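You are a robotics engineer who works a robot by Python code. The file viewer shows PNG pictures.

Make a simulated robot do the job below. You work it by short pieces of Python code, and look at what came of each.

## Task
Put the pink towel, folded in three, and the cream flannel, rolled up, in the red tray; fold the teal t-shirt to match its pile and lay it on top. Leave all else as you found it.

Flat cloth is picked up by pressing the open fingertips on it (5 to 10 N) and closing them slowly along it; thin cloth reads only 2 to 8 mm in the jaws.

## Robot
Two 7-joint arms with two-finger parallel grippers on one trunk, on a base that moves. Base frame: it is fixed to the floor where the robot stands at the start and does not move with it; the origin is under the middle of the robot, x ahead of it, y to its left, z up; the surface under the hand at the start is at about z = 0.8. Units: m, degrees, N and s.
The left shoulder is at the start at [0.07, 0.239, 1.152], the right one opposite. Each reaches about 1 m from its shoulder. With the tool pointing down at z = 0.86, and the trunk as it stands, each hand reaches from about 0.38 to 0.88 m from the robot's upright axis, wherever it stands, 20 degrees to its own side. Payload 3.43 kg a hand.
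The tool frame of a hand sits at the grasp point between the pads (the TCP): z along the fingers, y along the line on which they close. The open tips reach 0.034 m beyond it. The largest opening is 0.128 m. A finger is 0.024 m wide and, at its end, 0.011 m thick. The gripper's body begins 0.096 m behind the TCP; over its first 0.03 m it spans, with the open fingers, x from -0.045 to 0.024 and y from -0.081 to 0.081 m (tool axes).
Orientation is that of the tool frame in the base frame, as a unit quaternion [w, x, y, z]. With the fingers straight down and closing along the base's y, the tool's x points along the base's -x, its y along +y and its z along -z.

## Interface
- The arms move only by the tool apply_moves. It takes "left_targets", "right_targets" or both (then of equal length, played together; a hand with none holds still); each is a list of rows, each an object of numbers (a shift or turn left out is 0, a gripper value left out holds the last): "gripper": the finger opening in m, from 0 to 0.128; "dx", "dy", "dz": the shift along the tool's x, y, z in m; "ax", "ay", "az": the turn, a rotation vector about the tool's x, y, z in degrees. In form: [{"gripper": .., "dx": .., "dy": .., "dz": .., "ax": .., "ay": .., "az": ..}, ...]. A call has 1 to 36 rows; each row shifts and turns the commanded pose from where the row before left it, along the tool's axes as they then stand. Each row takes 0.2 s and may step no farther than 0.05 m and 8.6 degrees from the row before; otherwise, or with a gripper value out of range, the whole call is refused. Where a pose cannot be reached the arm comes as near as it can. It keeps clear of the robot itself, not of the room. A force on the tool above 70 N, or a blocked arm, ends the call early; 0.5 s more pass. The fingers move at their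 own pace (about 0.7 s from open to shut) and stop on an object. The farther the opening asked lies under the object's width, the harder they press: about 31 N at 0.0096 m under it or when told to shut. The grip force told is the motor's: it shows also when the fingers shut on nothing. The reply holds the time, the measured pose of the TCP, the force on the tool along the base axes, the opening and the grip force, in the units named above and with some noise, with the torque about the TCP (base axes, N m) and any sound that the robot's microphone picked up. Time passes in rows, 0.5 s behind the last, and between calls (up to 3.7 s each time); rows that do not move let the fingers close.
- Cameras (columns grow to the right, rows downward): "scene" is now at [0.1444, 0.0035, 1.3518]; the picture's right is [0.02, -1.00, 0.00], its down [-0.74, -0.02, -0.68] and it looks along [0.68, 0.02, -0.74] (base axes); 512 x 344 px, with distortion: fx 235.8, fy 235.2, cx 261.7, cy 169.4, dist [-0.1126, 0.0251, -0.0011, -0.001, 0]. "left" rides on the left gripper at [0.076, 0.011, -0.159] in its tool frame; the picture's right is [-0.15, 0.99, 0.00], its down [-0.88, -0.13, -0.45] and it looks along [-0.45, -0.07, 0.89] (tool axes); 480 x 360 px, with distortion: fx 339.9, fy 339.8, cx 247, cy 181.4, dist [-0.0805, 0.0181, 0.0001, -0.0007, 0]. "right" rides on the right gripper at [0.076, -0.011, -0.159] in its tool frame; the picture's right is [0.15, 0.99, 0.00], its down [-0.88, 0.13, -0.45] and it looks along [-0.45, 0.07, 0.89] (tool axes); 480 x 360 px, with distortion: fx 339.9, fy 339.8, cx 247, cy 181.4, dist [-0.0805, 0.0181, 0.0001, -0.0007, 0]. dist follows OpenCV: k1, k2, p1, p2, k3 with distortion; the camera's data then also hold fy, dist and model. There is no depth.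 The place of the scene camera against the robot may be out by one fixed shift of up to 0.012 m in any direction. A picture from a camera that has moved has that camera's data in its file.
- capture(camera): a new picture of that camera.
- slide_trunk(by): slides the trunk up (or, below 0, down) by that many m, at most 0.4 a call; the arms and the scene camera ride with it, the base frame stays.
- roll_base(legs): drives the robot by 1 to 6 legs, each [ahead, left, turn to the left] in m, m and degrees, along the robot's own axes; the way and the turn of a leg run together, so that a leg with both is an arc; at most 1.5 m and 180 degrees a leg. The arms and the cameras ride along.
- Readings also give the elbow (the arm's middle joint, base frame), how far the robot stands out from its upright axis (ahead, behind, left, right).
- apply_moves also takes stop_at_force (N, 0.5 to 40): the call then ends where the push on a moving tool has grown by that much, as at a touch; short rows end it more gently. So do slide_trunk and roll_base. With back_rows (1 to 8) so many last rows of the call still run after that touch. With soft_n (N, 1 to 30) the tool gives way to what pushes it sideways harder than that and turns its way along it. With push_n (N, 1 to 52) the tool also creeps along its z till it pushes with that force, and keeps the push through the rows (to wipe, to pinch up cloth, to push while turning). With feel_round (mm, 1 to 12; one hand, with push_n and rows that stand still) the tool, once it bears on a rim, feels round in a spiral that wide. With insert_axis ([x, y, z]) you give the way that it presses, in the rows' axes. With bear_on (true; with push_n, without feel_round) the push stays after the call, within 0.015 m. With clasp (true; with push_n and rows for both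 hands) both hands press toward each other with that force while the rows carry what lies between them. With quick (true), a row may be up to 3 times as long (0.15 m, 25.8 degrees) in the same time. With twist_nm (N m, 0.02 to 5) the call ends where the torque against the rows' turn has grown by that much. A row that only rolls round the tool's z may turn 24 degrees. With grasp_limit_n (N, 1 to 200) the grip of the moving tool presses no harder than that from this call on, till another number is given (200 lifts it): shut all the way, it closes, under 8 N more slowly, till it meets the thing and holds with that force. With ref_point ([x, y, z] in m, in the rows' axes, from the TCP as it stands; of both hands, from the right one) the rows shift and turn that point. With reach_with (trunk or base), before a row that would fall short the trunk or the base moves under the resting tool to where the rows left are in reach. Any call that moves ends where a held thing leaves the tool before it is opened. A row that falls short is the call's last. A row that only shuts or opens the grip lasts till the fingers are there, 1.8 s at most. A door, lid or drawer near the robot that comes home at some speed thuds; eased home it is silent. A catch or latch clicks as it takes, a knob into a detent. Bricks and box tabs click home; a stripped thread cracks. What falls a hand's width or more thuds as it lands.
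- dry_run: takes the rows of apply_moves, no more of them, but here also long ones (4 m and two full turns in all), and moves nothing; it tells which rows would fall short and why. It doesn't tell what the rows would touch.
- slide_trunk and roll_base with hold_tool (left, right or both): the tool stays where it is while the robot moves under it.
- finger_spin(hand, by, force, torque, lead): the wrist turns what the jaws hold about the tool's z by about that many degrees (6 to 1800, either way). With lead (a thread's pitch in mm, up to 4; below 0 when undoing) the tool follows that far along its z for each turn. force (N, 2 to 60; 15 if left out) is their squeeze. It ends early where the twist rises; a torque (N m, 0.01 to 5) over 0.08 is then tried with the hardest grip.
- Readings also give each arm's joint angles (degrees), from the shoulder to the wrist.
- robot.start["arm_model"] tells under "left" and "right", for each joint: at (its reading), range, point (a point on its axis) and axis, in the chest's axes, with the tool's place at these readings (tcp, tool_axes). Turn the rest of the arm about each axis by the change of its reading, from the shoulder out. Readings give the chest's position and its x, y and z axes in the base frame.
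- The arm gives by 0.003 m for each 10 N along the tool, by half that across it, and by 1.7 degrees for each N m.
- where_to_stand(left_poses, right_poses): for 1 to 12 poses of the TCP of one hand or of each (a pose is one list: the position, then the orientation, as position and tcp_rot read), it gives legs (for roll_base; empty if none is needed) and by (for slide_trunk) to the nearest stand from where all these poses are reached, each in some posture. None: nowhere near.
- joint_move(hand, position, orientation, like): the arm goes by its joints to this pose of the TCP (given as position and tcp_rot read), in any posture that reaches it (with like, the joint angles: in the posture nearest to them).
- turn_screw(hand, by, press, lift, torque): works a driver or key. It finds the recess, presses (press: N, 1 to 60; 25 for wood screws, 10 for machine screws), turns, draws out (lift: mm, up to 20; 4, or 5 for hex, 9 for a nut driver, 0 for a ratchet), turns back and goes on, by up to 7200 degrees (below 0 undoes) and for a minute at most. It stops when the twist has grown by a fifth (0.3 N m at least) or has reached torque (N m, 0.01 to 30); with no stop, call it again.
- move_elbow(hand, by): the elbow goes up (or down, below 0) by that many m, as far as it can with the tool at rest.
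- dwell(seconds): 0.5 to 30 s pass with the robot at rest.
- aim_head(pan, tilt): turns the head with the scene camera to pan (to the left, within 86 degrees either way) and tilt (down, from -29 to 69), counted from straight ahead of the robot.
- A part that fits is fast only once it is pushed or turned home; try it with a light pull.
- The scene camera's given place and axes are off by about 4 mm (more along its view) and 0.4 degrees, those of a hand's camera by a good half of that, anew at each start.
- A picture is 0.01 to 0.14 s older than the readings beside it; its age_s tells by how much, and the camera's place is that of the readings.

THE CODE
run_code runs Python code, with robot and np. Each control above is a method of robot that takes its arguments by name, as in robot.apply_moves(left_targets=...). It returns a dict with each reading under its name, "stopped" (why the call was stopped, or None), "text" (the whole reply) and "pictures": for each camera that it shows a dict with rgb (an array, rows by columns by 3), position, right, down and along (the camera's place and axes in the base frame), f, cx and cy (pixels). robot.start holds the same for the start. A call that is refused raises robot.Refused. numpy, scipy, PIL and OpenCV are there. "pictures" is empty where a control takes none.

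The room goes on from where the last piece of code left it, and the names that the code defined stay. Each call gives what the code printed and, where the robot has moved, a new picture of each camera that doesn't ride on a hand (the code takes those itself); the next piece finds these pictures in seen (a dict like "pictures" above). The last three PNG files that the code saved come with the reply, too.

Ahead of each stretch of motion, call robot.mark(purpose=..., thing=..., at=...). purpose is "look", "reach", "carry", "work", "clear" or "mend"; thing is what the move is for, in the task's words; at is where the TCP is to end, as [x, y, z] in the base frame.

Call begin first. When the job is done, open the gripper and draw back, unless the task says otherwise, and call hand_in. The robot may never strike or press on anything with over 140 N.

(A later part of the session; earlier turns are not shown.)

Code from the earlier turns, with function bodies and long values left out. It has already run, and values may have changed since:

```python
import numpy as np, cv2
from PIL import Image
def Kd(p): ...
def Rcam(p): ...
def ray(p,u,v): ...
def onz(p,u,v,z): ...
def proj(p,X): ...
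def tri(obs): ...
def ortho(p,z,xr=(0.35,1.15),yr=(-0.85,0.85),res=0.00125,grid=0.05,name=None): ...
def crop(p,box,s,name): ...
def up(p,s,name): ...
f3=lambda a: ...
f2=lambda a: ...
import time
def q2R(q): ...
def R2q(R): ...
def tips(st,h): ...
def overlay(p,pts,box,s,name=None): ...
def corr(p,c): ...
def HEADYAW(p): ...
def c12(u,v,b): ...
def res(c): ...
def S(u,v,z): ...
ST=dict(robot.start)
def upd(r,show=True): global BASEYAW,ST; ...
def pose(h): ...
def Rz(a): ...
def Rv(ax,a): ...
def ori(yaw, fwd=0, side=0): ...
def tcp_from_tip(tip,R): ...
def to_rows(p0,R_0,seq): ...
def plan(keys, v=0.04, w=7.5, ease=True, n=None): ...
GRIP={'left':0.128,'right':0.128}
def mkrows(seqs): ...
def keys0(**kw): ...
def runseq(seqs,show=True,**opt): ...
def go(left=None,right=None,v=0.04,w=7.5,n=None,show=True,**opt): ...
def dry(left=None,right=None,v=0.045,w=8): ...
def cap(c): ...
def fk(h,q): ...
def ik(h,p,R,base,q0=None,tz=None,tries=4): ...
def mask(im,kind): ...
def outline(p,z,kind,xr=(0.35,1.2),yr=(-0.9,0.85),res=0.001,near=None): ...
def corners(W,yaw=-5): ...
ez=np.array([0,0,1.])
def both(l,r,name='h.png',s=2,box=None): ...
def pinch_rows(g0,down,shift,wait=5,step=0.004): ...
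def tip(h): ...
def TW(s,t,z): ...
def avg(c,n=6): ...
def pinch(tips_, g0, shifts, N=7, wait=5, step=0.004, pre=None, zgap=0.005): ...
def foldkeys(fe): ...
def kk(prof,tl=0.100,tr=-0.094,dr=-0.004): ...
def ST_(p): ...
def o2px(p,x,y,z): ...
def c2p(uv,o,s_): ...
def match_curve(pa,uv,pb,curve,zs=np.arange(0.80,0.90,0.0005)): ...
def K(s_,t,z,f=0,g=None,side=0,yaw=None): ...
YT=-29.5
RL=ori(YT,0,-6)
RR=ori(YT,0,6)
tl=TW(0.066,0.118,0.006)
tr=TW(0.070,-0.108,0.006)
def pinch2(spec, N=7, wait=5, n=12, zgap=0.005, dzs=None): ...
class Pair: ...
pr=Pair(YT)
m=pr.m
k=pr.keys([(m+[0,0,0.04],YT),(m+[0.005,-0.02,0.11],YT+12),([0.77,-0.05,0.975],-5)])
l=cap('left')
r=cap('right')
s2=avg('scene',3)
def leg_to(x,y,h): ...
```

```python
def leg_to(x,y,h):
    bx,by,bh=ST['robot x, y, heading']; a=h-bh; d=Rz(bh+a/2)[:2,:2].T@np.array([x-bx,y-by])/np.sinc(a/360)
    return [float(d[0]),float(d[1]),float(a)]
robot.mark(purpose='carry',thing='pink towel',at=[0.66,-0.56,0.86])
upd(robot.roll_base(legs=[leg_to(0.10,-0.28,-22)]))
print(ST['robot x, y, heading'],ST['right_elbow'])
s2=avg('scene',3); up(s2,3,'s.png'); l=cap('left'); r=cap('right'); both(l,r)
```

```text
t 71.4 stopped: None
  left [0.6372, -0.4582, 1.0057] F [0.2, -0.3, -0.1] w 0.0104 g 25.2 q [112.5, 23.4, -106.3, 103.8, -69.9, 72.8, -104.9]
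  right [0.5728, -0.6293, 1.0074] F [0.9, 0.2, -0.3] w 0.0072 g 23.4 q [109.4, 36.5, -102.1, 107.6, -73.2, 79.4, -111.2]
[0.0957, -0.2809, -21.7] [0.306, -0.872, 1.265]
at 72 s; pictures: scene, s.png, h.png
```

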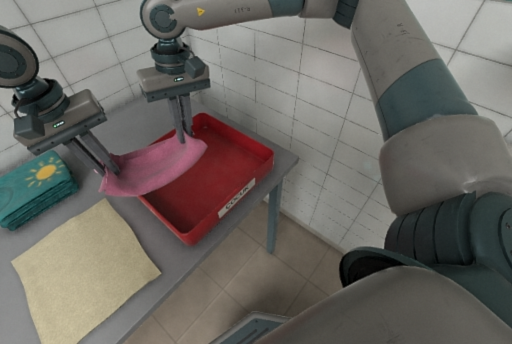

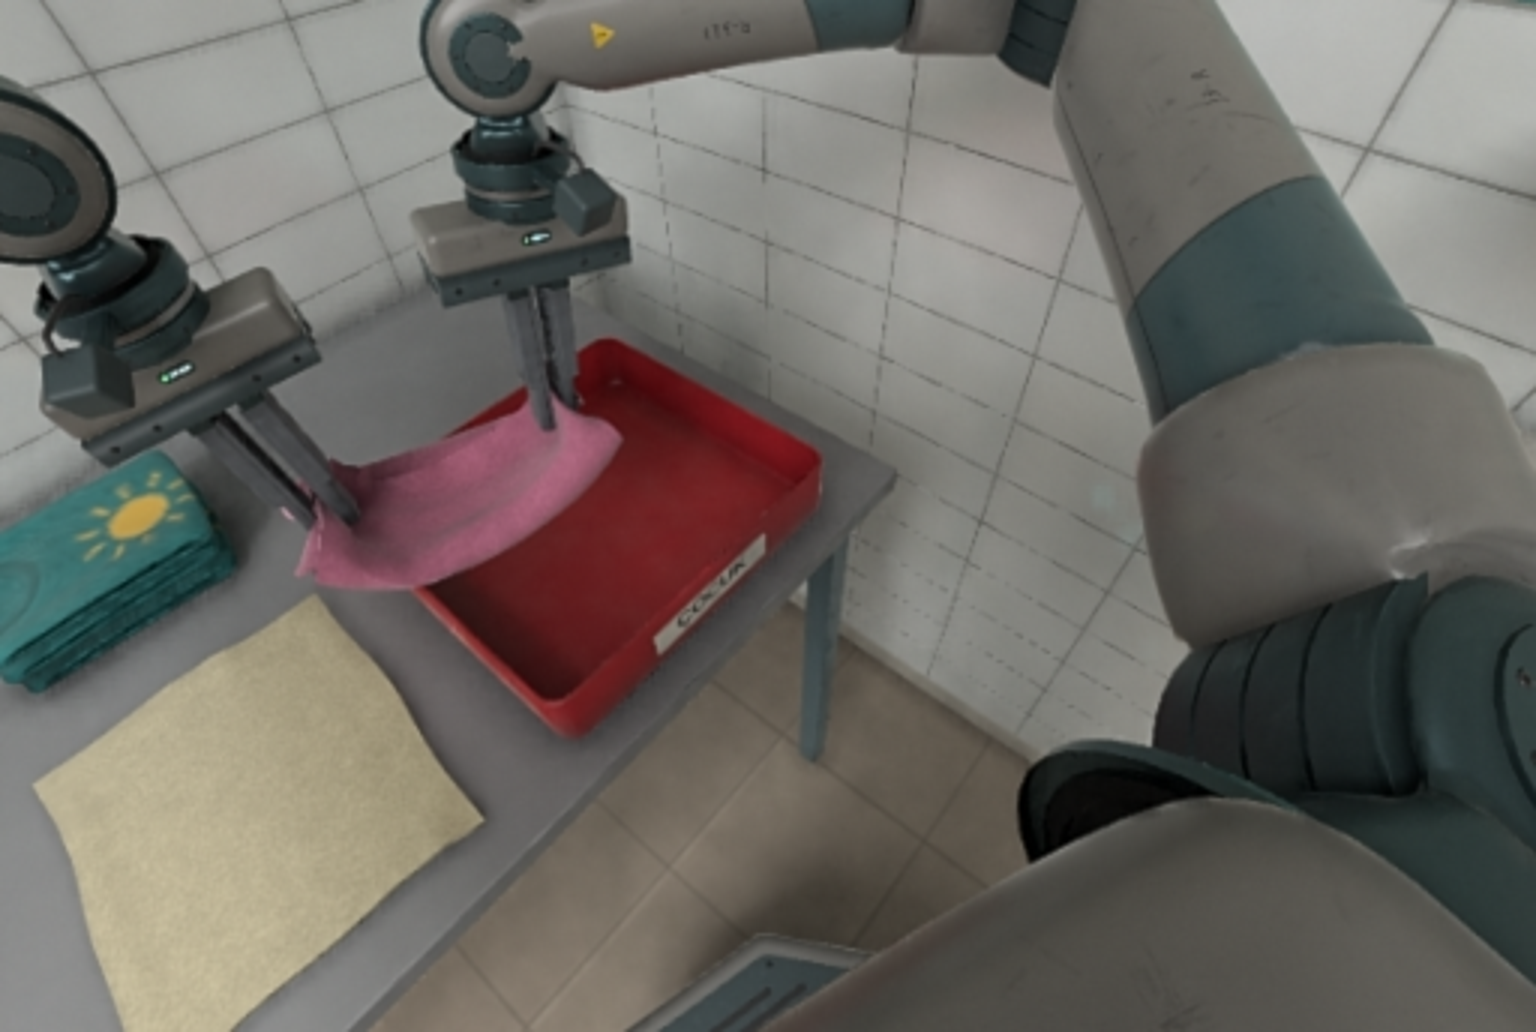

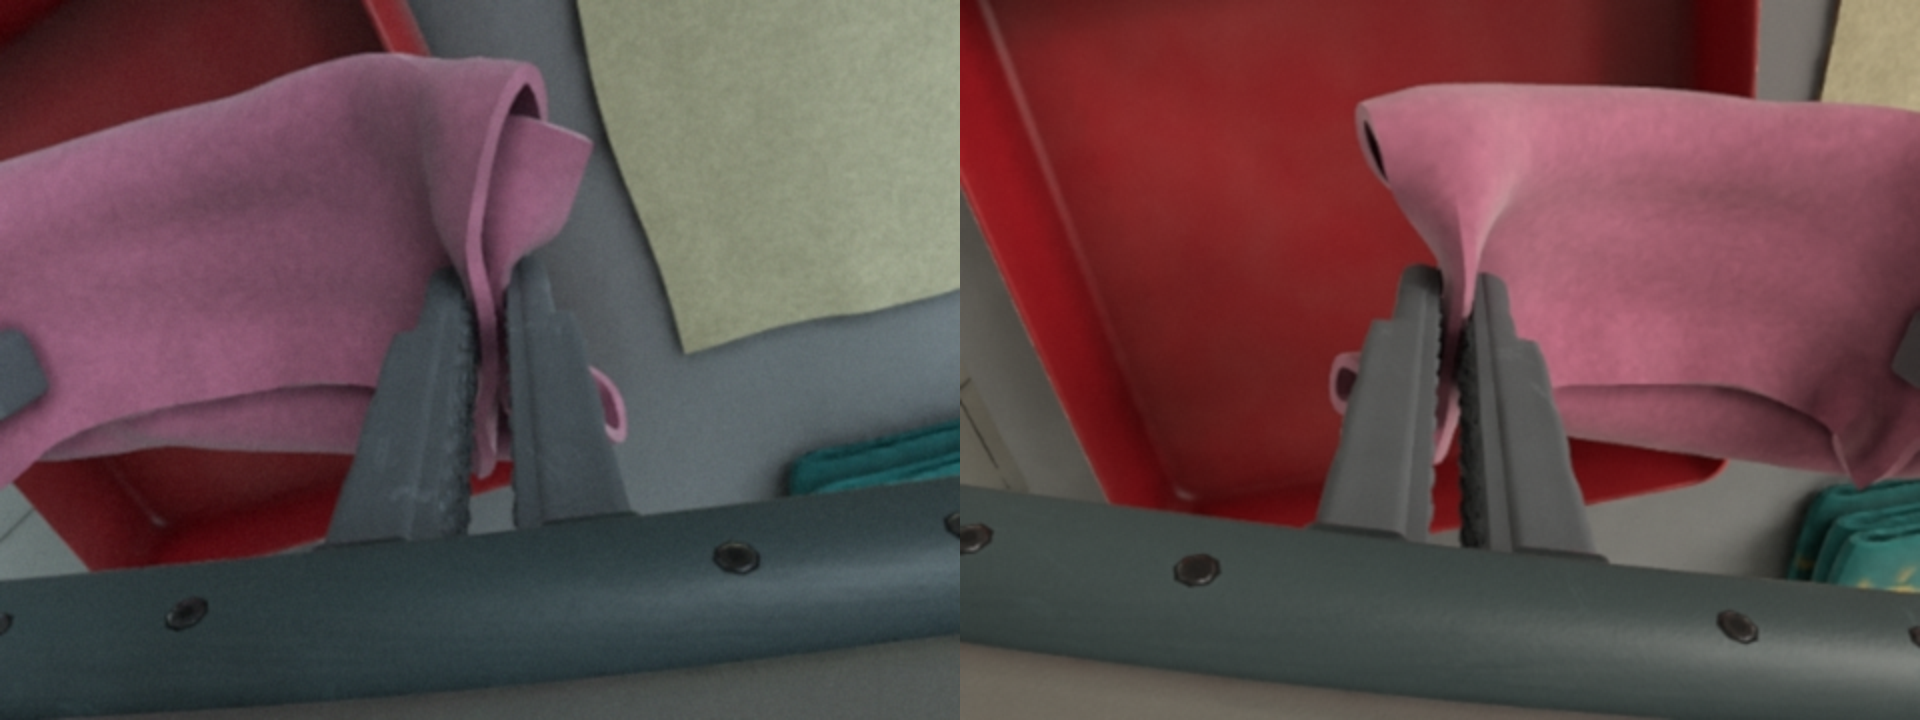

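```python
print('wall floor',[np.round(onz(s2,f3(u),f3(v),0.0),3) for u,v in[(790,600),(860,650),(1020,765)]])
print('table corner',np.round(onz(s2,f3(896),f3(471),0.80),3),np.round(onz(s2,f3(600),f3(305),0.80),3))
xr=(0.36,0.84);yr=(-0.9,-0.4)
A=ortho(s2,0.875,xr,yr,0.0007); C=ortho(r,0.875,xr,yr,0.0007)
Image.fromarray(np.hstack([A,C])).save('o3.png')
print('floor corner',tri([(r,f2(1185-960),f2(495)),(l,f2(158),f2(521)),(s2,f3(617),f3(381))]))
```

```text
wall floor [array([ 0.65 , -1.112,  0.   ]), array([ 0.455, -1.086,  0.   ]), array([ 0.063, -1.031,  0.   ])]
table corner [ 0.373 -0.877  0.8  ] [ 0.855 -0.937  0.8  ]
floor corner (array([ 0.71959463, -0.82131954,  0.80990191]), [array([-0.7, -2.9]), array([1. , 0.3]), array([-0.4, -0.8])])
at 72 s; pictures: o3.png
```

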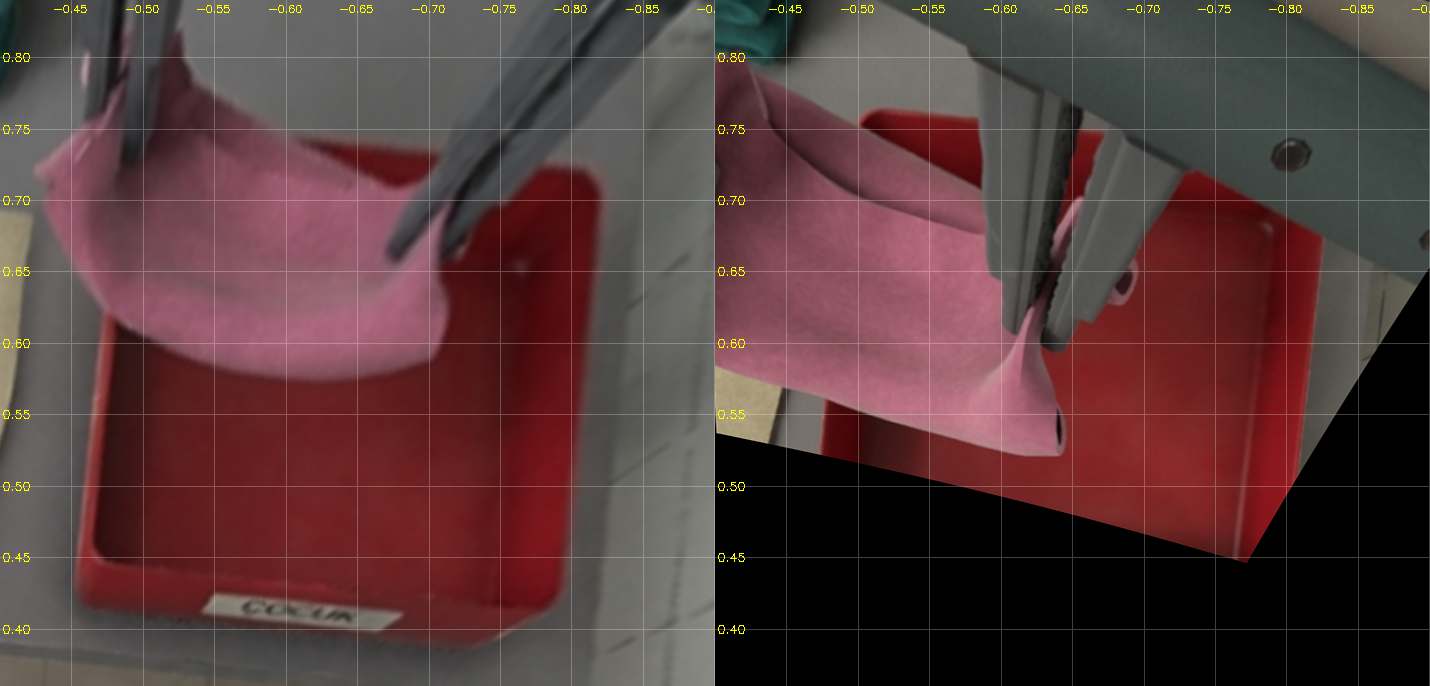

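```python
YTR=-6.7; TC=np.array([0.588,-0.648,0.807]); tx=Rz(YTR)[:,0]; ty=Rz(YTR)[:,1]
d=tip('left')-tip('right'); yaw_now=np.degrees(np.arctan2(d[1],d[0]))-90; print(yaw_now,np.linalg.norm(d))
pr=Pair(yaw_now-1.3)
c=TC+0.062*tx-0.002*ty
k=pr.keys([([c[0]-0.01,c[1]+0.025,0.965],YTR-3),([c[0],c[1],0.915],YTR),([c[0],c[1],0.823],YTR,0.002)])
for h in k:
    t_=k[h][-1][0]+0.034*k[h][-1][1][:,2]; R=ori(YTR); k[h][-1]=(tcp_from_tip(t_,R),R)
d=dry(**k)
if 'every row' in d['text']:
    go(**k,v=0.022,w=5); print(ST['right_elbow'])
    s2=avg('scene',3); crop(s2,(110,80,310,260),6,'c.png'); l=cap('left'); r=cap('right'); both(l,r)
```

```text
-20.572003459826703 0.1755725082693814
7 rows: every row is in reach
t 75.3 stopped: None
  left [0.6582, -0.5671, 0.8559] F [0.0, 0.4, 0.5] w 0.01 g 25.2 q [100.1, 4.0, -114.9, 81.3, -75.5, 67.7, -92.5]
  right [0.6414, -0.746, 0.8582] F [0.1, -0.1, 0.8] w 0.007 g 22.7 q [95.6, 34.5, -107.7, 86.5, -84.7, 75.7, -144.7]
  extra {"left joints allow a turn about the tool's z of": [80.0, -280.0], "right joints allow a turn about the tool's z of": [320.0, -20.0]}
[0.334, -0.87, 1.177]
at 75 s; pictures: scene, c.png, h.png
```

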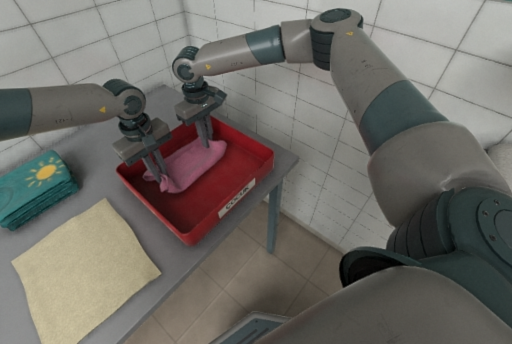

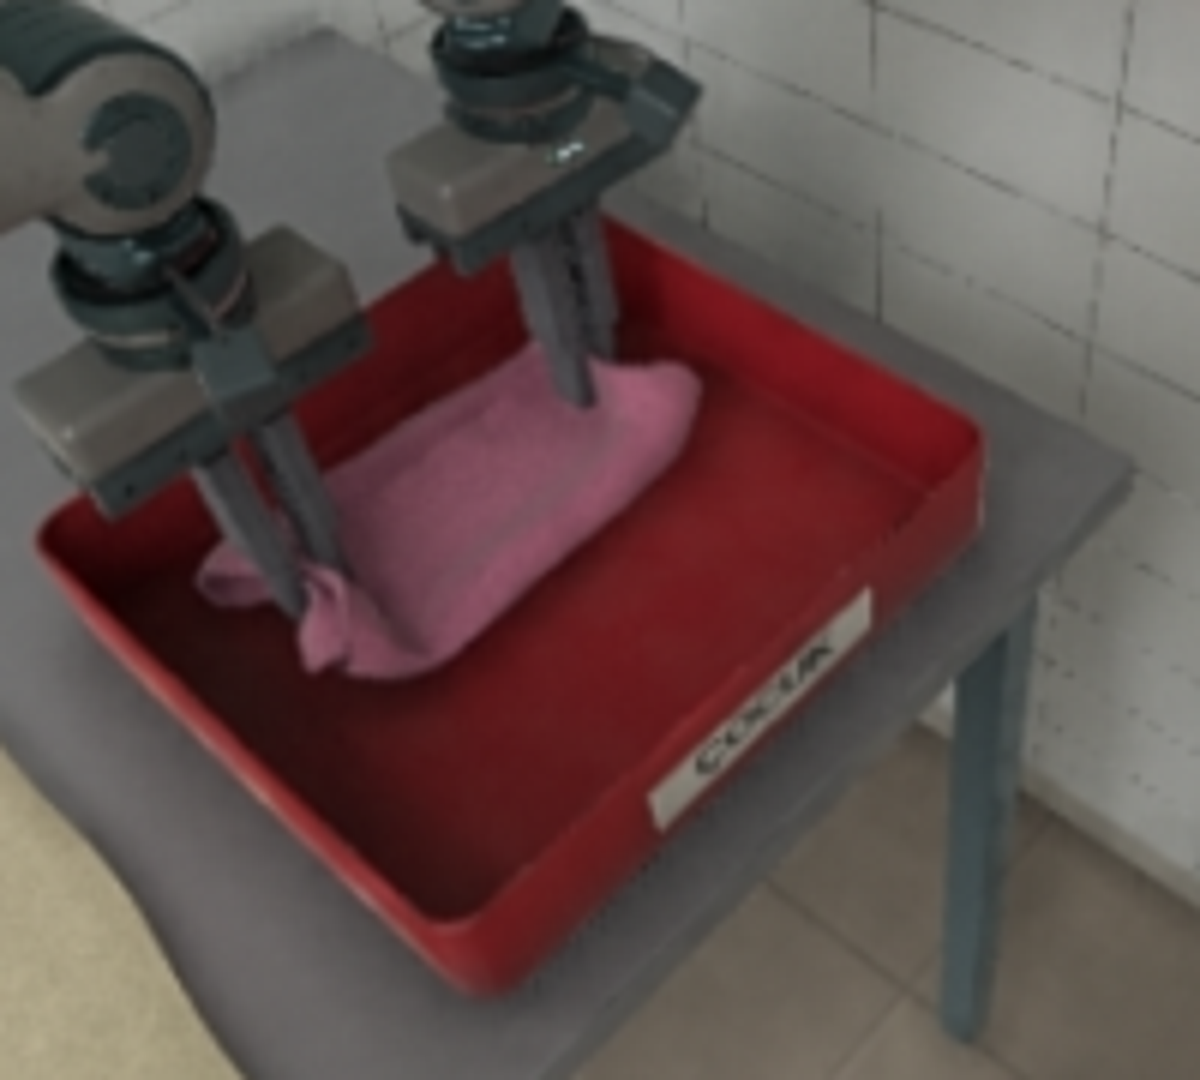

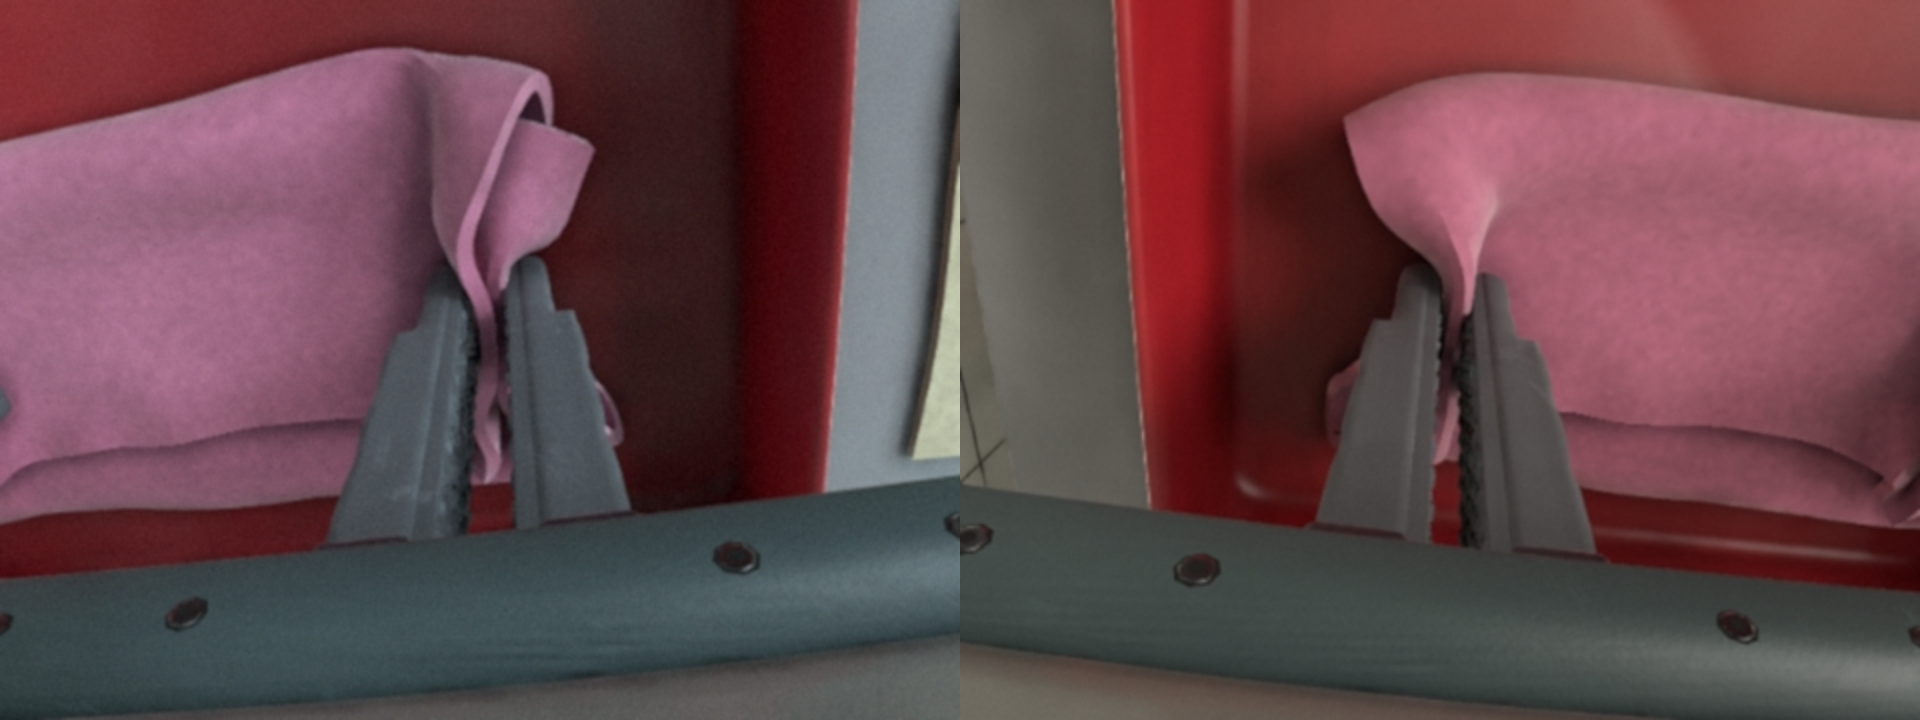

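```python
robot.mark(purpose='clear',thing='pink towel',at=[0.62,-0.50,0.99])
pl,Rl=pose('left'); p_r,Rr=pose('right')
q1=plan(keys0(left=[(pl+0.013*ty,Rl,0.04)],right=[(p_r-0.013*ty,Rr,0.04)]),n=4,ease=False)
GRIP.update(left=0.04,right=0.04)
q2=plan({'left':[(pl+0.013*ty,Rl,None),(pl+0.018*ty+0.04*ez,Rl,None),(pl+0.03*ty+0.10*ez-0.005*tx,Rl,None),(pl+0.07*ty+0.135*ez-0.03*tx,ori(-14),None)],
         'right':[(p_r-0.013*ty,Rr,None),(p_r-0.016*ty+0.04*ez,Rr,None),(p_r-0.008*ty+0.10*ez-0.005*tx,Rr,None),(p_r+0.05*ty+0.135*ez-0.04*tx,ori(-14),None)]},v=0.03)
runseq({h:q1[h]+q2[h] for h in q1})
s2=avg('scene',3); crop(s2,(110,80,310,260),6,'c.png'); l=cap('left'); r=cap('right'); both(l,r)
```

```text
t 78.2 stopped: None
  left [0.6363, -0.495, 0.9913] F [-0.1, -0.2, 0.0] w 0.0402 g 0.0 q [112.6, 14.5, -108.9, 96.9, -69.7, 75.4, -95.6]
  right [0.6078, -0.6907, 0.9931] F [0.1, -0.4, -0.1] w 0.04 g 0.0 q [107.2, 35.2, -103.3, 97.0, -76.5, 85.2, -128.4]
  extra {"left joints allow a turn about the tool's z of": [80.0, -290.0], "right joints allow a turn about the tool's z of": [310.0, -40.0]}
at 78 s; pictures: scene, c.png, h.png
```

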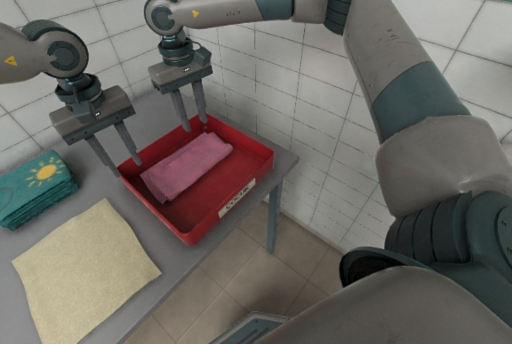

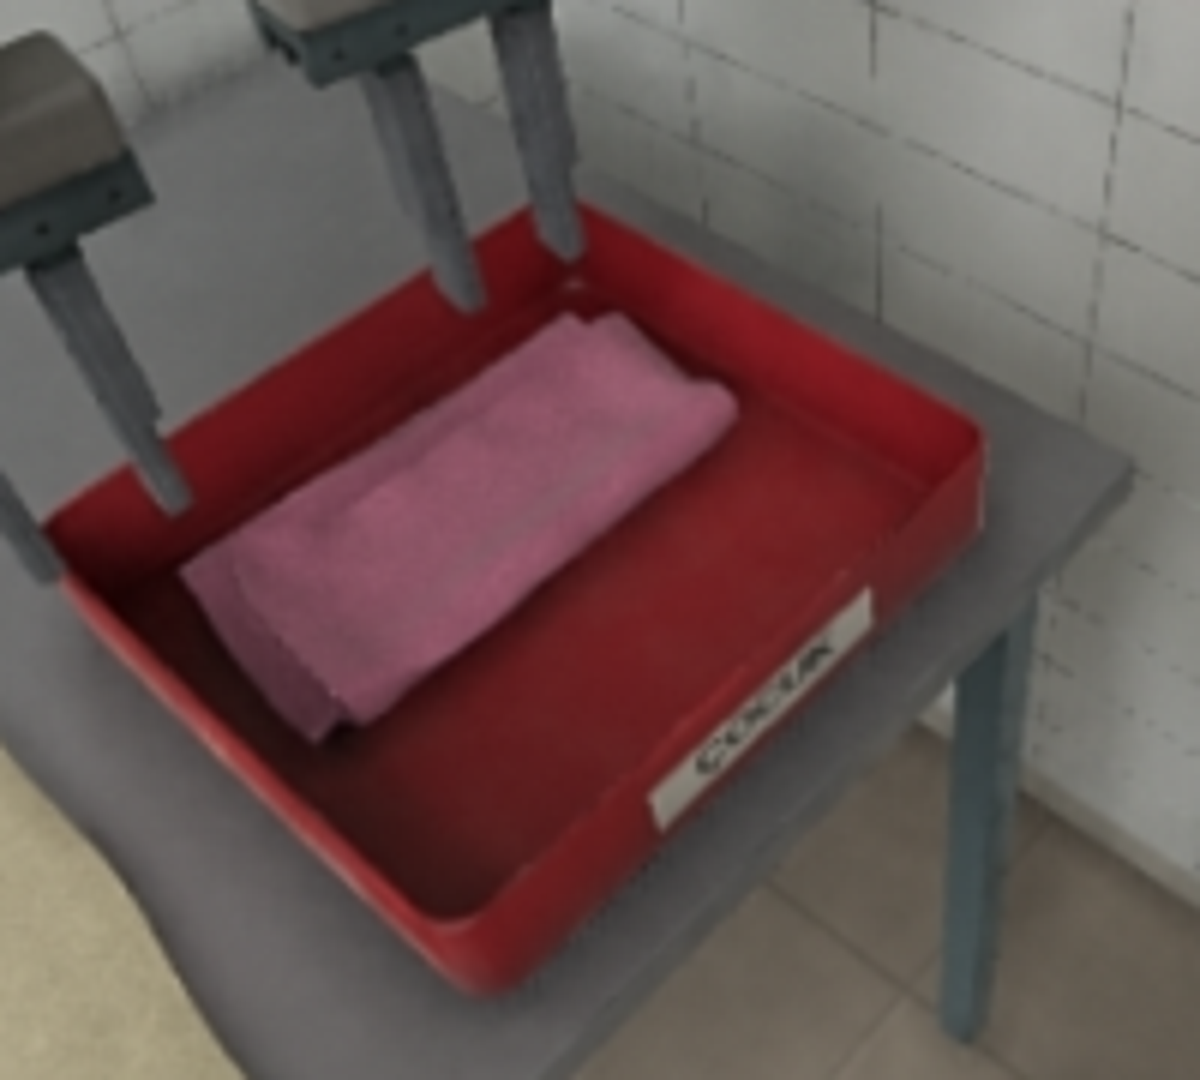

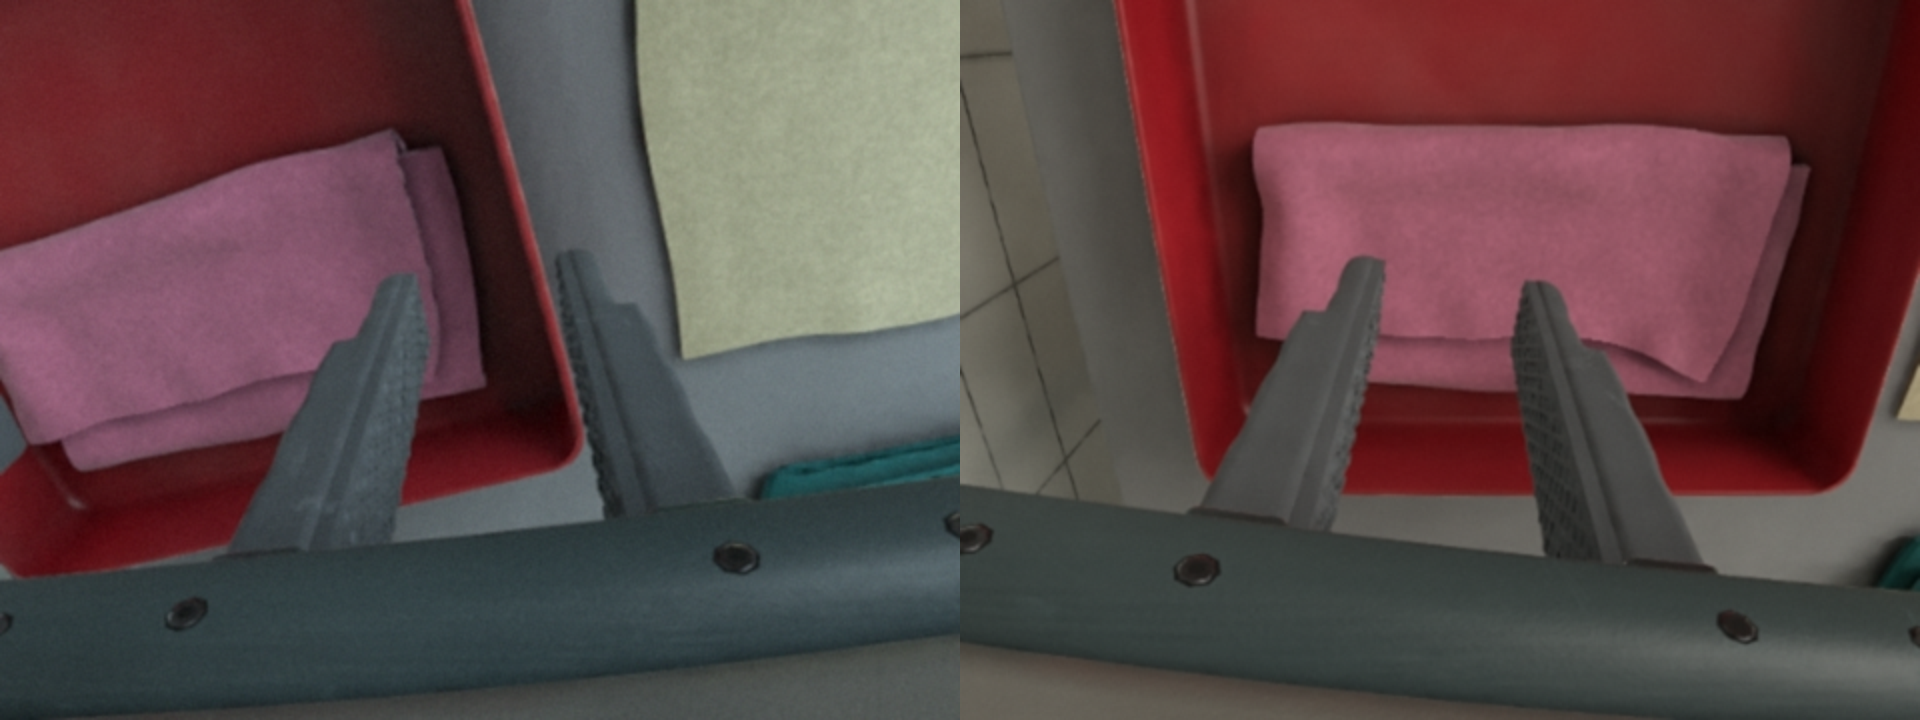

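```python
SIM=r'''
import numpy as np, cv2
class Sim:
    def __init__(s,N=26,L=0.30,Lg=0.0098,th=0.0035,mt=0.45,mc=0.7,mf=1.0):
        s.N=N;s.ds=L/(N-1);s.m=s.ds;s.B=9.81*Lg**3;s.th=th;s.mt=mt;s.mc=mc;s.mf=mf
        s.x=np.stack([np.linspace(0,L,N),np.full(N,th/2)],1);s.v=np.zeros((N,2));s.dt=4e-4
        s.ks=100/s.ds;s.kc=s.m*1100**2
        # contact samples: nodes and mid points
        M=2*N-1;W=np.zeros((M,N))
        for i in range(M): W[i,i//2]+=.5;W[i,(i+1)//2]+=.5
        s.W=W;s.M=M;s.tt=np.zeros(M);s.tc=np.zeros((N,N-1));s.tf={}
        i,j=np.meshgrid(np.arange(N),np.arange(N-1),indexing='ij');s.ok=(j-i>=2)|(i-j>=3)
        s.frames=[];s.t=0;s.pin=None
    def step(s,fing,fv):
        x,v,dt=s.x,s.v,s.dt;F=np.zeros_like(x);F[:,1]-=9.81*s.m;F-=4*s.m*v
        e=x[1:]-x[:-1];l=np.hypot(e[:,0],e[:,1]);t=e/l[:,None];n=np.stack([-t[:,1],t[:,0]],1)
        dv=v[1:]-v[:-1];f=(s.ks*(l-s.ds)+2*(dv*t).sum(1))[:,None]*t;F[:-1]+=f;F[1:]-=f
        ang=np.arctan2(t[:-1,0]*t[1:,1]-t[:-1,1]*t[1:,0],(t[:-1]*t[1:]).sum(1));om=(dv*n).sum(1)/l
        Mo=s.B/s.ds*(ang+0.02*(om[1:]-om[:-1]));q=np.zeros(s.N-1);q[:-1]+=Mo;q[1:]-=Mo
        f=(q/l)[:,None]*n;F[1:]+=f;F[:-1]-=f
        p=s.W@x;pv=s.W@v;G=np.zeros_like(p);k=s.kc*.5
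        d=np.maximum(s.th/2-p[:,1],0);fn=np.maximum(k*d-3*pv[:,1]*(d>0),0)
        s.tt=np.clip(s.tt-k*.5*pv[:,0]*dt,-s.mt*fn,s.mt*fn);G[:,1]+=fn;G[:,0]+=s.tt
        for a,(c,u,hw,hl) in enumerate(fing):
            w=np.array([u[1],-u[0]]);r=p-c;lo=np.stack([r@w,r@u],1);rr=0.002
            cl=np.stack([np.clip(lo[:,0],-hw+rr,hw-rr),np.clip(lo[:,1],rr,hl)],1);dd=lo-cl;di=np.hypot(dd[:,0],dd[:,1])+1e-9
            d=np.maximum(s.th/2+rr-di,0)
            if d.max()<=0: s.tf[a]=np.zeros(s.M);continue
            nn=(dd[:,:1]*w+dd[:,1:]*u)/di[:,None];tn=np.stack([-nn[:,1],nn[:,0]],1)
            V,O=fv[a];rv=pv-V-O*np.stack([-r[:,1],r[:,0]],1)
            fn=np.maximum(k*d-3*(rv*nn).sum(1)*(d>0),0)
            s.tf[a]=np.clip(s.tf.get(a,0)-k*.5*(rv*tn).sum(1)*dt,-s.mf*fn,s.mf*fn);G+=fn[:,None]*nn+s.tf[a][:,None]*tn
        F+=s.W.T@G
        rx=x[:,None,0]-x[None,:-1,0];ry=x[:,None,1]-x[None,:-1,1]
        al=np.clip((rx*t[:,0]+ry*t[:,1])/l,0,1);dx=rx-al*e[:,0];dy=ry-al*e[:,1];di=np.sqrt(dx*dx+dy*dy)+1e-9
        I,J=np.nonzero((di<s.th)&s.ok);tc=np.zeros_like(s.tc)
        if len(I):
            a=al[I,J][:,None];nn=np.stack([dx[I,J],dy[I,J]],1)/di[I,J][:,None];tn=np.stack([-nn[:,1],nn[:,0]],1)
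            rv=v[I]-v[J]*(1-a)-v[J+1]*a;fn=np.maximum(k*(s.th-di[I,J])-1.5*(rv*nn).sum(1),0)
            ft=np.clip(s.tc[I,J]-k*.5*(rv*tn).sum(1)*dt,-s.mc*fn,s.mc*fn);tc[I,J]=ft
            f=fn[:,None]*nn+ft[:,None]*tn;np.add.at(F,I,f);np.add.at(F,J,-f*(1-a));np.add.at(F,J+1,-f*a)
        s.tc=tc;s.v+=F/s.m*dt;s.x+=s.v*dt
    def run(s,fn,T,snaps=1):
        n=int(T/s.dt);prev=fn(0)
        for i in range(1,n+1):
            cur=fn(i/n);fv=[((c[0]-p[0])/s.dt,(p[1][0]*c[1][1]-p[1][1]*c[1][0])/s.dt) for c,p in zip(cur,prev)]
            s.step(cur,fv);prev=cur
            if snaps and i%(n//snaps)==0: s.frames.append((s.x.copy(),cur))
    def flap(s,w):
        R=0.007;u=np.arange(s.N)*s.ds;a=w-R;x=np.zeros((s.N,2))
        for i,q in enumerate(u):
            if q<a: x[i]=(R+a-q,2*R)
            elif q<a+np.pi*R: th=(q-a)/R;x[i]=(R-R*np.sin(th),R+R*np.cos(th))
            else: x[i]=(R+q-a-np.pi*R,0)
        x[:,1]+=s.th/2;s.x=x;s.run(lambda u:[],0.4)
    def turn(s):
        e=np.diff(s.x,axis=0);a=np.unwrap(np.arctan2(e[:,1],e[:,0]));return np.degrees(a[-1]-a[0])
def grip(x,z,lean,w,hw=0.0045):
    u=np.array([-np.sin(np.radians(lean)),np.cos(np.radians(lean))]);p=np.array([u[1],-u[0]]);c=np.array([x,z])
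    return [(c+sg*(w/2+hw)*p,u,hw,0.12) for sg in(-1,1)]
def block(x,z,lean,hw=0.012):
    u=np.array([-np.sin(np.radians(lean)),np.cos(np.radians(lean))]);return [(np.array([x,z]),u,hw,0.13)]
def move(s,f,a,b,T,snaps=1):
    a=np.array(a,float);b=np.array(b,float);s.run(lambda u:f(*(a+(b-a)*u)),T,snaps)
def draw(frames,x0=-0.03,x1=0.15,sc=1300,h=0.06):
    out=[]
    for x,fg in frames:
        im=np.full((int(h*sc)+6,int((x1-x0)*sc),3),255,np.uint8);T=lambda p:np.stack([(p[:,0]-x0)*sc,(h-p[:,1])*sc],1).astype(np.int32)
        for c,u,hw,hl in fg:
            w=np.array([u[1],-u[0]]);cv2.fillPoly(im,[T(np.array([c-w*hw,c+w*hw,c+w*hw+u*hl,c-w*hw+u*hl]))],(150,150,150))
        cv2.polylines(im,[T(x)],False,(200,90,0),2);im[int(h*sc):]=90;im[:,0]=0;out.append(im)
    return out
'''
open('sim2d.py','w').write(SIM)
import importlib,sys,os; sys.path.insert(0,os.getcwd())
import sim2d as S2; importlib.reload(S2)
print(os.cpu_count())
t0=time.time(); rows=[]
for w in(0.022,0.03,0.04,0.06):
    m=S2.Sim(); m.flap(w); rows.append(S2.draw(m.frames)[0]); print(w,m.x[:,1].max()+0.00175,m.turn())
print(time.time()-t0)
Image.fromarray(np.hstack(rows)).save('sim.png')
```

```text
2
0.022 0.007937315646939752 184.5825313582369
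0.03 0.010121725218997346 180.06944063281753
0.04 0.013163910405952835 179.9678009413606
0.06 0.015061232229030492 179.99055024553513
0.7960445880889893
at 78 s; pictures: sim.png
```

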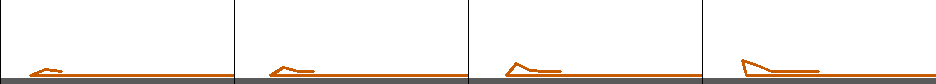

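```python
def mk(N=46,**k):
    m=S2.Sim(N=N,**k); m.dt=2e-4; m.kc=m.m*2000**2; return m
def sheet(rows,name='sim.png'):
    W_=max(sum(i.shape[1] for i in r_) for r_ in rows)
    Image.fromarray(np.vstack([np.pad(np.hstack(r_),((0,0),(0,W_-sum(i.shape[1] for i in r_)),(0,0)),constant_values=255) for r_ in rows])).save(name)
t0=time.time(); rows=[]
for Lg in(0.0098,0.012,0.014):
    rr=[]
    for w in(0.022,0.03,0.04,0.06):
        m=mk(Lg=Lg); m.flap(w); m.run(lambda u:[],0.4); rr.append(S2.draw(m.frames,sc=2000,h=0.04)[-1]); print(Lg,w,round(m.x[:,1].max()+0.00175,4),round(m.turn()))
    rows.append(rr)
print(time.time()-t0); sheet(rows)
```

```text
0.0098 0.022 0.0123 204
0.0098 0.03 0.0123 180
0.0098 0.04 0.0117 180
0.0098 0.06 0.0118 180
0.012 0.022 0.0035 0
0.012 0.03 0.014 200
0.012 0.04 0.0146 180
0.012 0.06 0.0146 180
0.014 0.022 0.0035 0
0.014 0.03 0.0035 0
0.014 0.04 0.0166 194
0.014 0.06 0.0162 180
10.388483047485352
at 78 s; pictures: sim.png
```

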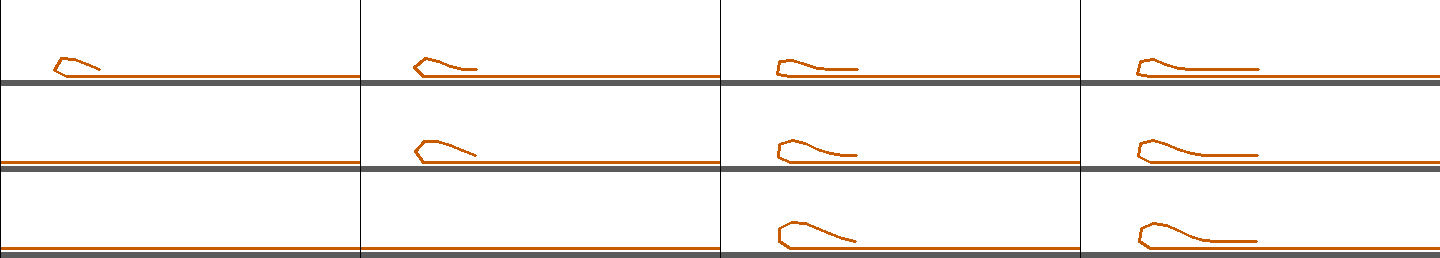

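```python
def arch(m,leg,zt=0.014):
    g=0.0036; pts=[(g/2,zt),(g/2,zt+leg),(-g/2,zt+leg),(-g/2,zt-0.006),(0.003,m.th/2+0.001),(0.01,m.th/2),(0.4,m.th/2)]
    pts=np.array(pts); cl=np.r_[0,np.cumsum(np.linalg.norm(np.diff(pts,axis=0),axis=1))]; u=np.arange(m.N)*m.ds
    m.x=np.stack([np.interp(u,cl,pts[:,0]),np.interp(u,cl,pts[:,1])],1)
    S2.move(m,S2.grip,(0,zt,0,0.0068),(0,zt,0,0.0068),0.15)
def center(m):
    i=m.x[:,1]>0.008; return (m.x[i,0].min(),m.x[i,0].max(),m.x[:,1].max()+m.th/2) if i.any() else (0,0,0)
def start(leg,Lg=0.0125,lean=-58,**k):
    m=mk(Lg=Lg,**k); arch(m,leg)
    a=(0,0.014,0,0.0068); b=(0.006,0.016,lean,0.0068); S2.move(m,S2.grip,a,b,0.5)
    u=np.array([-np.sin(np.radians(lean)),np.cos(np.radians(lean))]); p=np.array([u[1],-u[0]])
    c=np.array(b[:2])-p*0.006; c=(c[0],c[1],lean,0.019); S2.move(m,S2.grip,b,c,0.2)
    d=(c[0]+0.055,c[1]+0.008,lean,0.019); S2.move(m,S2.grip,c,d,0.6,2); m.run(lambda u:[],0.3)
    return m
t0=time.time(); rows=[]; MS={}
for leg in(0.02,0.027,0.034):
  for Lg in(0.011,0.014):
    m=start(leg,Lg); MS[leg,Lg]=m; rows.append(S2.draw(m.frames,x0=-0.04,x1=0.09,sc=2000,h=0.06)); print(leg,Lg,np.round(center(m),3),round(m.turn()))
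print(time.time()-t0); sheet(rows)
```

```text
0.02 0.011 [-0.02  -0.007  0.013] 207
0.02 0.014 [0 0 0] 0
0.027 0.011 [-0.021 -0.009  0.013] 180
0.027 0.014 [-0.015  0.01   0.016] 180
0.034 0.011 [-0.029 -0.016  0.013] 180
0.034 0.014 [-0.019  0.004  0.016] 180
13.769734621047974
at 78 s; pictures: sim.png
```

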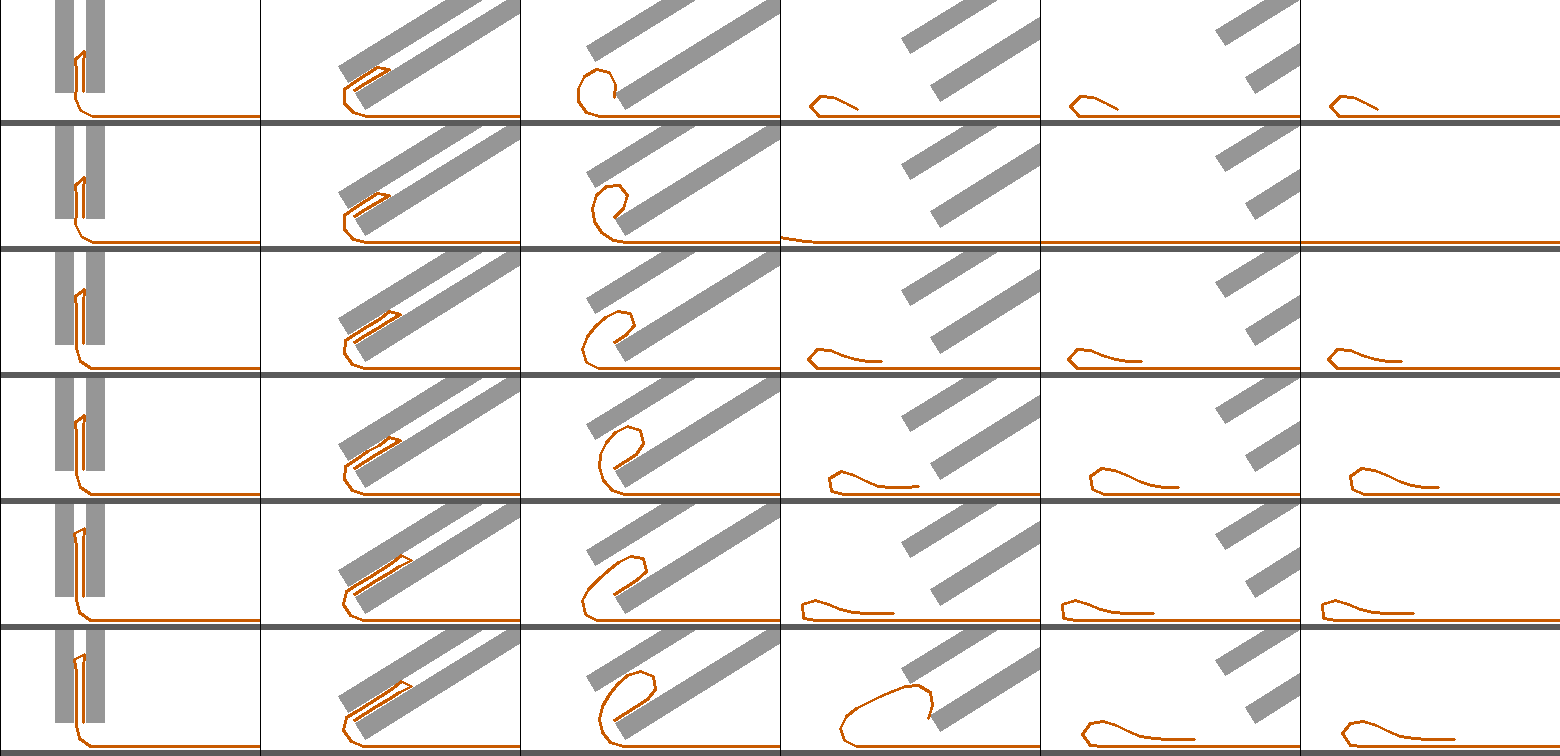

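```python
import copy
def coil(m,turns,r0):
    u=np.arange(m.N)*m.ds; th=np.linspace(0,turns*2*np.pi,400); r=r0+0.0038*th/(2*np.pi)
    a=th-th[-1]-np.pi/2; P_=np.stack([r*np.cos(a),r[-1]+r*np.sin(a)+m.th/2],1); P_=np.vstack([P_,[0.4,m.th/2]])
    cl=np.r_[0,np.cumsum(np.linalg.norm(np.diff(P_,axis=0),axis=1))]
    m.x=np.stack([np.interp(u,cl,P_[:,0]),np.interp(u,cl,P_[:,1])],1)
t0=time.time(); rows=[]
for r0 in(0.008,0.013):
    rr=[]
    for n in(1.0,1.25,1.5,1.75,2.0,2.5):
        m=mk(Lg=0.0125); coil(m,n,r0); m.run(lambda u:[],1.0); rr.append(S2.draw(m.frames,x0=-0.06,x1=0.06,sc=2000,h=0.05)[-1]); print(r0,n,round(m.turn()),np.round(center(m),3))
    rows.append(rr)
for mc,hz,lean in[(0.7,0.010,85),(1.0,0.010,85),(0.7,0.007,0),(1.0,0.007,0)]:
    m=mk(Lg=0.0125,mc=mc); m.flap(0.032); m.frames=[]
    if lean>45:
        S2.move(m,S2.block,(0.012,0.03,lean),(0.012,hz+0.012,lean),0.2); S2.move(m,S2.block,(0.012,hz+0.012,lean),(0.09,hz+0.016,lean),1.0,5)
    else:
        S2.move(m,S2.block,(-0.02,hz,0),(0.04,hz+0.008,0),1.2,6)
    rows.append(S2.draw(m.frames,x0=-0.02,x1=0.10,sc=2000,h=0.05)); print(mc,hz,lean,round(m.turn()))
print(time.time()-t0); sheet(rows)
```

```text
0.008 1.0 213 [-0.028 -0.01   0.015]
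0.008 1.25 205 [-0.043 -0.024  0.015]
0.008 1.5 331 [-0.047 -0.02   0.024]
0.008 1.75 360 [-0.054 -0.024  0.022]
0.008 2.0 539 [-0.044 -0.01   0.024]
0.008 2.5 720 [-0.046 -0.008  0.027]
0.013 1.0 360 [-0.021  0.018  0.021]
0.013 1.25 360 [-0.034  0.008  0.021]
0.013 1.5 360 [-0.056 -0.012  0.021]
0.013 1.75 528 [-0.026  0.022  0.021]
0.013 2.0 720 [-0.03   0.017  0.026]
0.013 2.5 891 [-0.036  0.017  0.029]
0.7 0.01 85 184
1.0 0.01 85 187
0.7 0.007 0 180
1.0 0.007 0 180
18.31842303276062
at 78 s; pictures: sim.png
```

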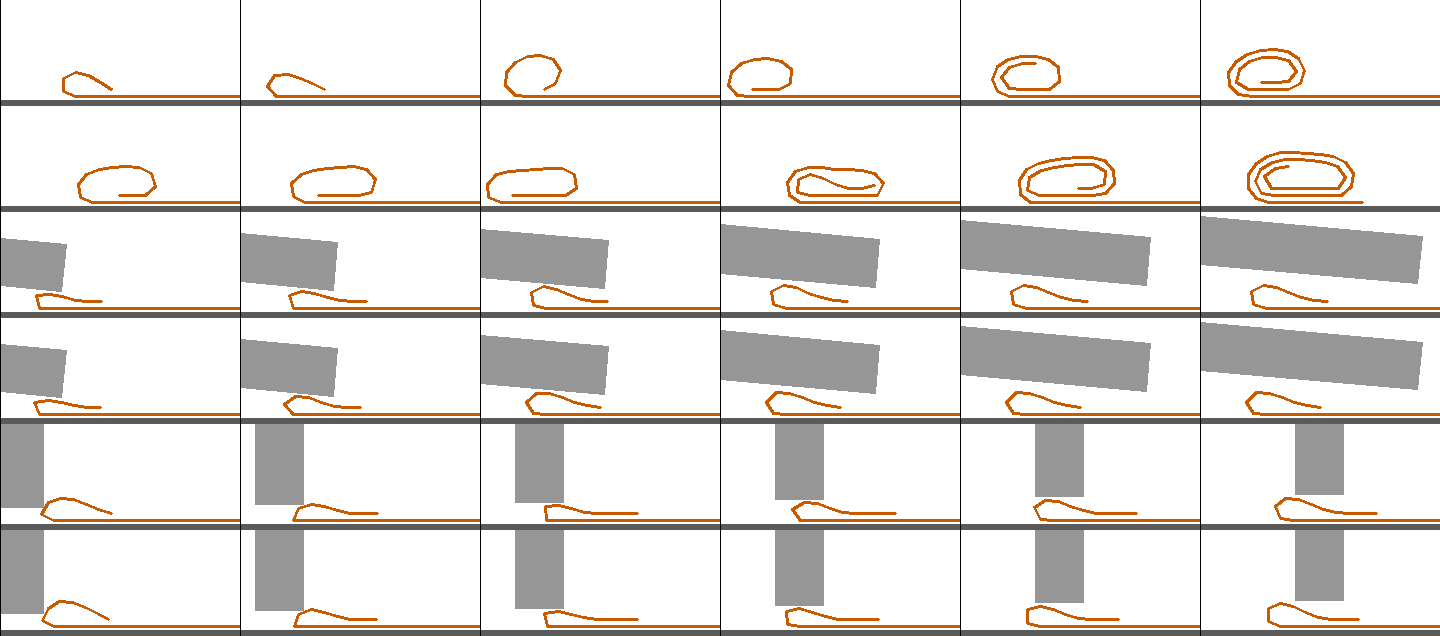

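```python
def gripf(xf,zf,lean,w,hw=0.0045):
    # xf: x of the front pad's tip edge; zf: height of the front finger's lowest point
    a=np.radians(lean); p=np.array([np.cos(a),np.sin(a)]); low=max(0,-2*hw*p[1])
    c=np.array([xf,zf+low])-p*w/2
    return S2.grip(c[0],c[1],lean,w,hw)
def trial(leg,Lg,lean,w1,w2,dz,mc=0.7,dx=0.045,mt=0.45,z0=0.005):
    m=mk(Lg=Lg,mc=mc,mt=mt); arch(m,leg,0.009)
    a=(0.0034,0.009,0,0.0068); b=(0.008,z0,0,0.0068); S2.move(m,gripf,a,b,0.15,0)
    c=(0.014,z0,0,w1); S2.move(m,gripf,b,c,0.3)
    d=(0.014,z0,lean,w2); S2.move(m,gripf,c,d,0.5,2)
    e=(0.014+dx,z0+dz,lean,w2); S2.move(m,gripf,d,e,0.6,3)
    m.run(lambda u:[],0.4); return m
t0=time.time(); rows=[]
for args in [(0.035,0.0125,-35,0.028,0.028,0.0),(0.035,0.0125,-45,0.025,0.022,0.0),(0.035,0.0125,-25,0.03,0.035,0.0),(0.042,0.0125,-35,0.03,0.03,0.0),(0.042,0.0125,-45,0.03,0.028,0.0),(0.042,0.0125,-25,0.035,0.04,0.0),(0.042,0.0125,-15,0.03,0.04,0.008)]:
    m=trial(*args); rows.append(S2.draw(m.frames,x0=-0.04,x1=0.07,sc=2000,h=0.06)); print(args,round(m.turn()))
print(time.time()-t0); sheet(rows)
```

```text
(0.035, 0.0125, -35, 0.028, 0.028, 0.0) 181
(0.035, 0.0125, -45, 0.025, 0.022, 0.0) 180
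(0.035, 0.0125, -25, 0.03, 0.035, 0.0) 180
(0.042, 0.0125, -35, 0.03, 0.03, 0.0) 180
(0.042, 0.0125, -45, 0.03, 0.028, 0.0) 180
(0.042, 0.0125, -25, 0.035, 0.04, 0.0) 180
(0.042, 0.0125, -15, 0.03, 0.04, 0.008) 180
22.011375427246094
at 78 s; pictures: sim.png
```

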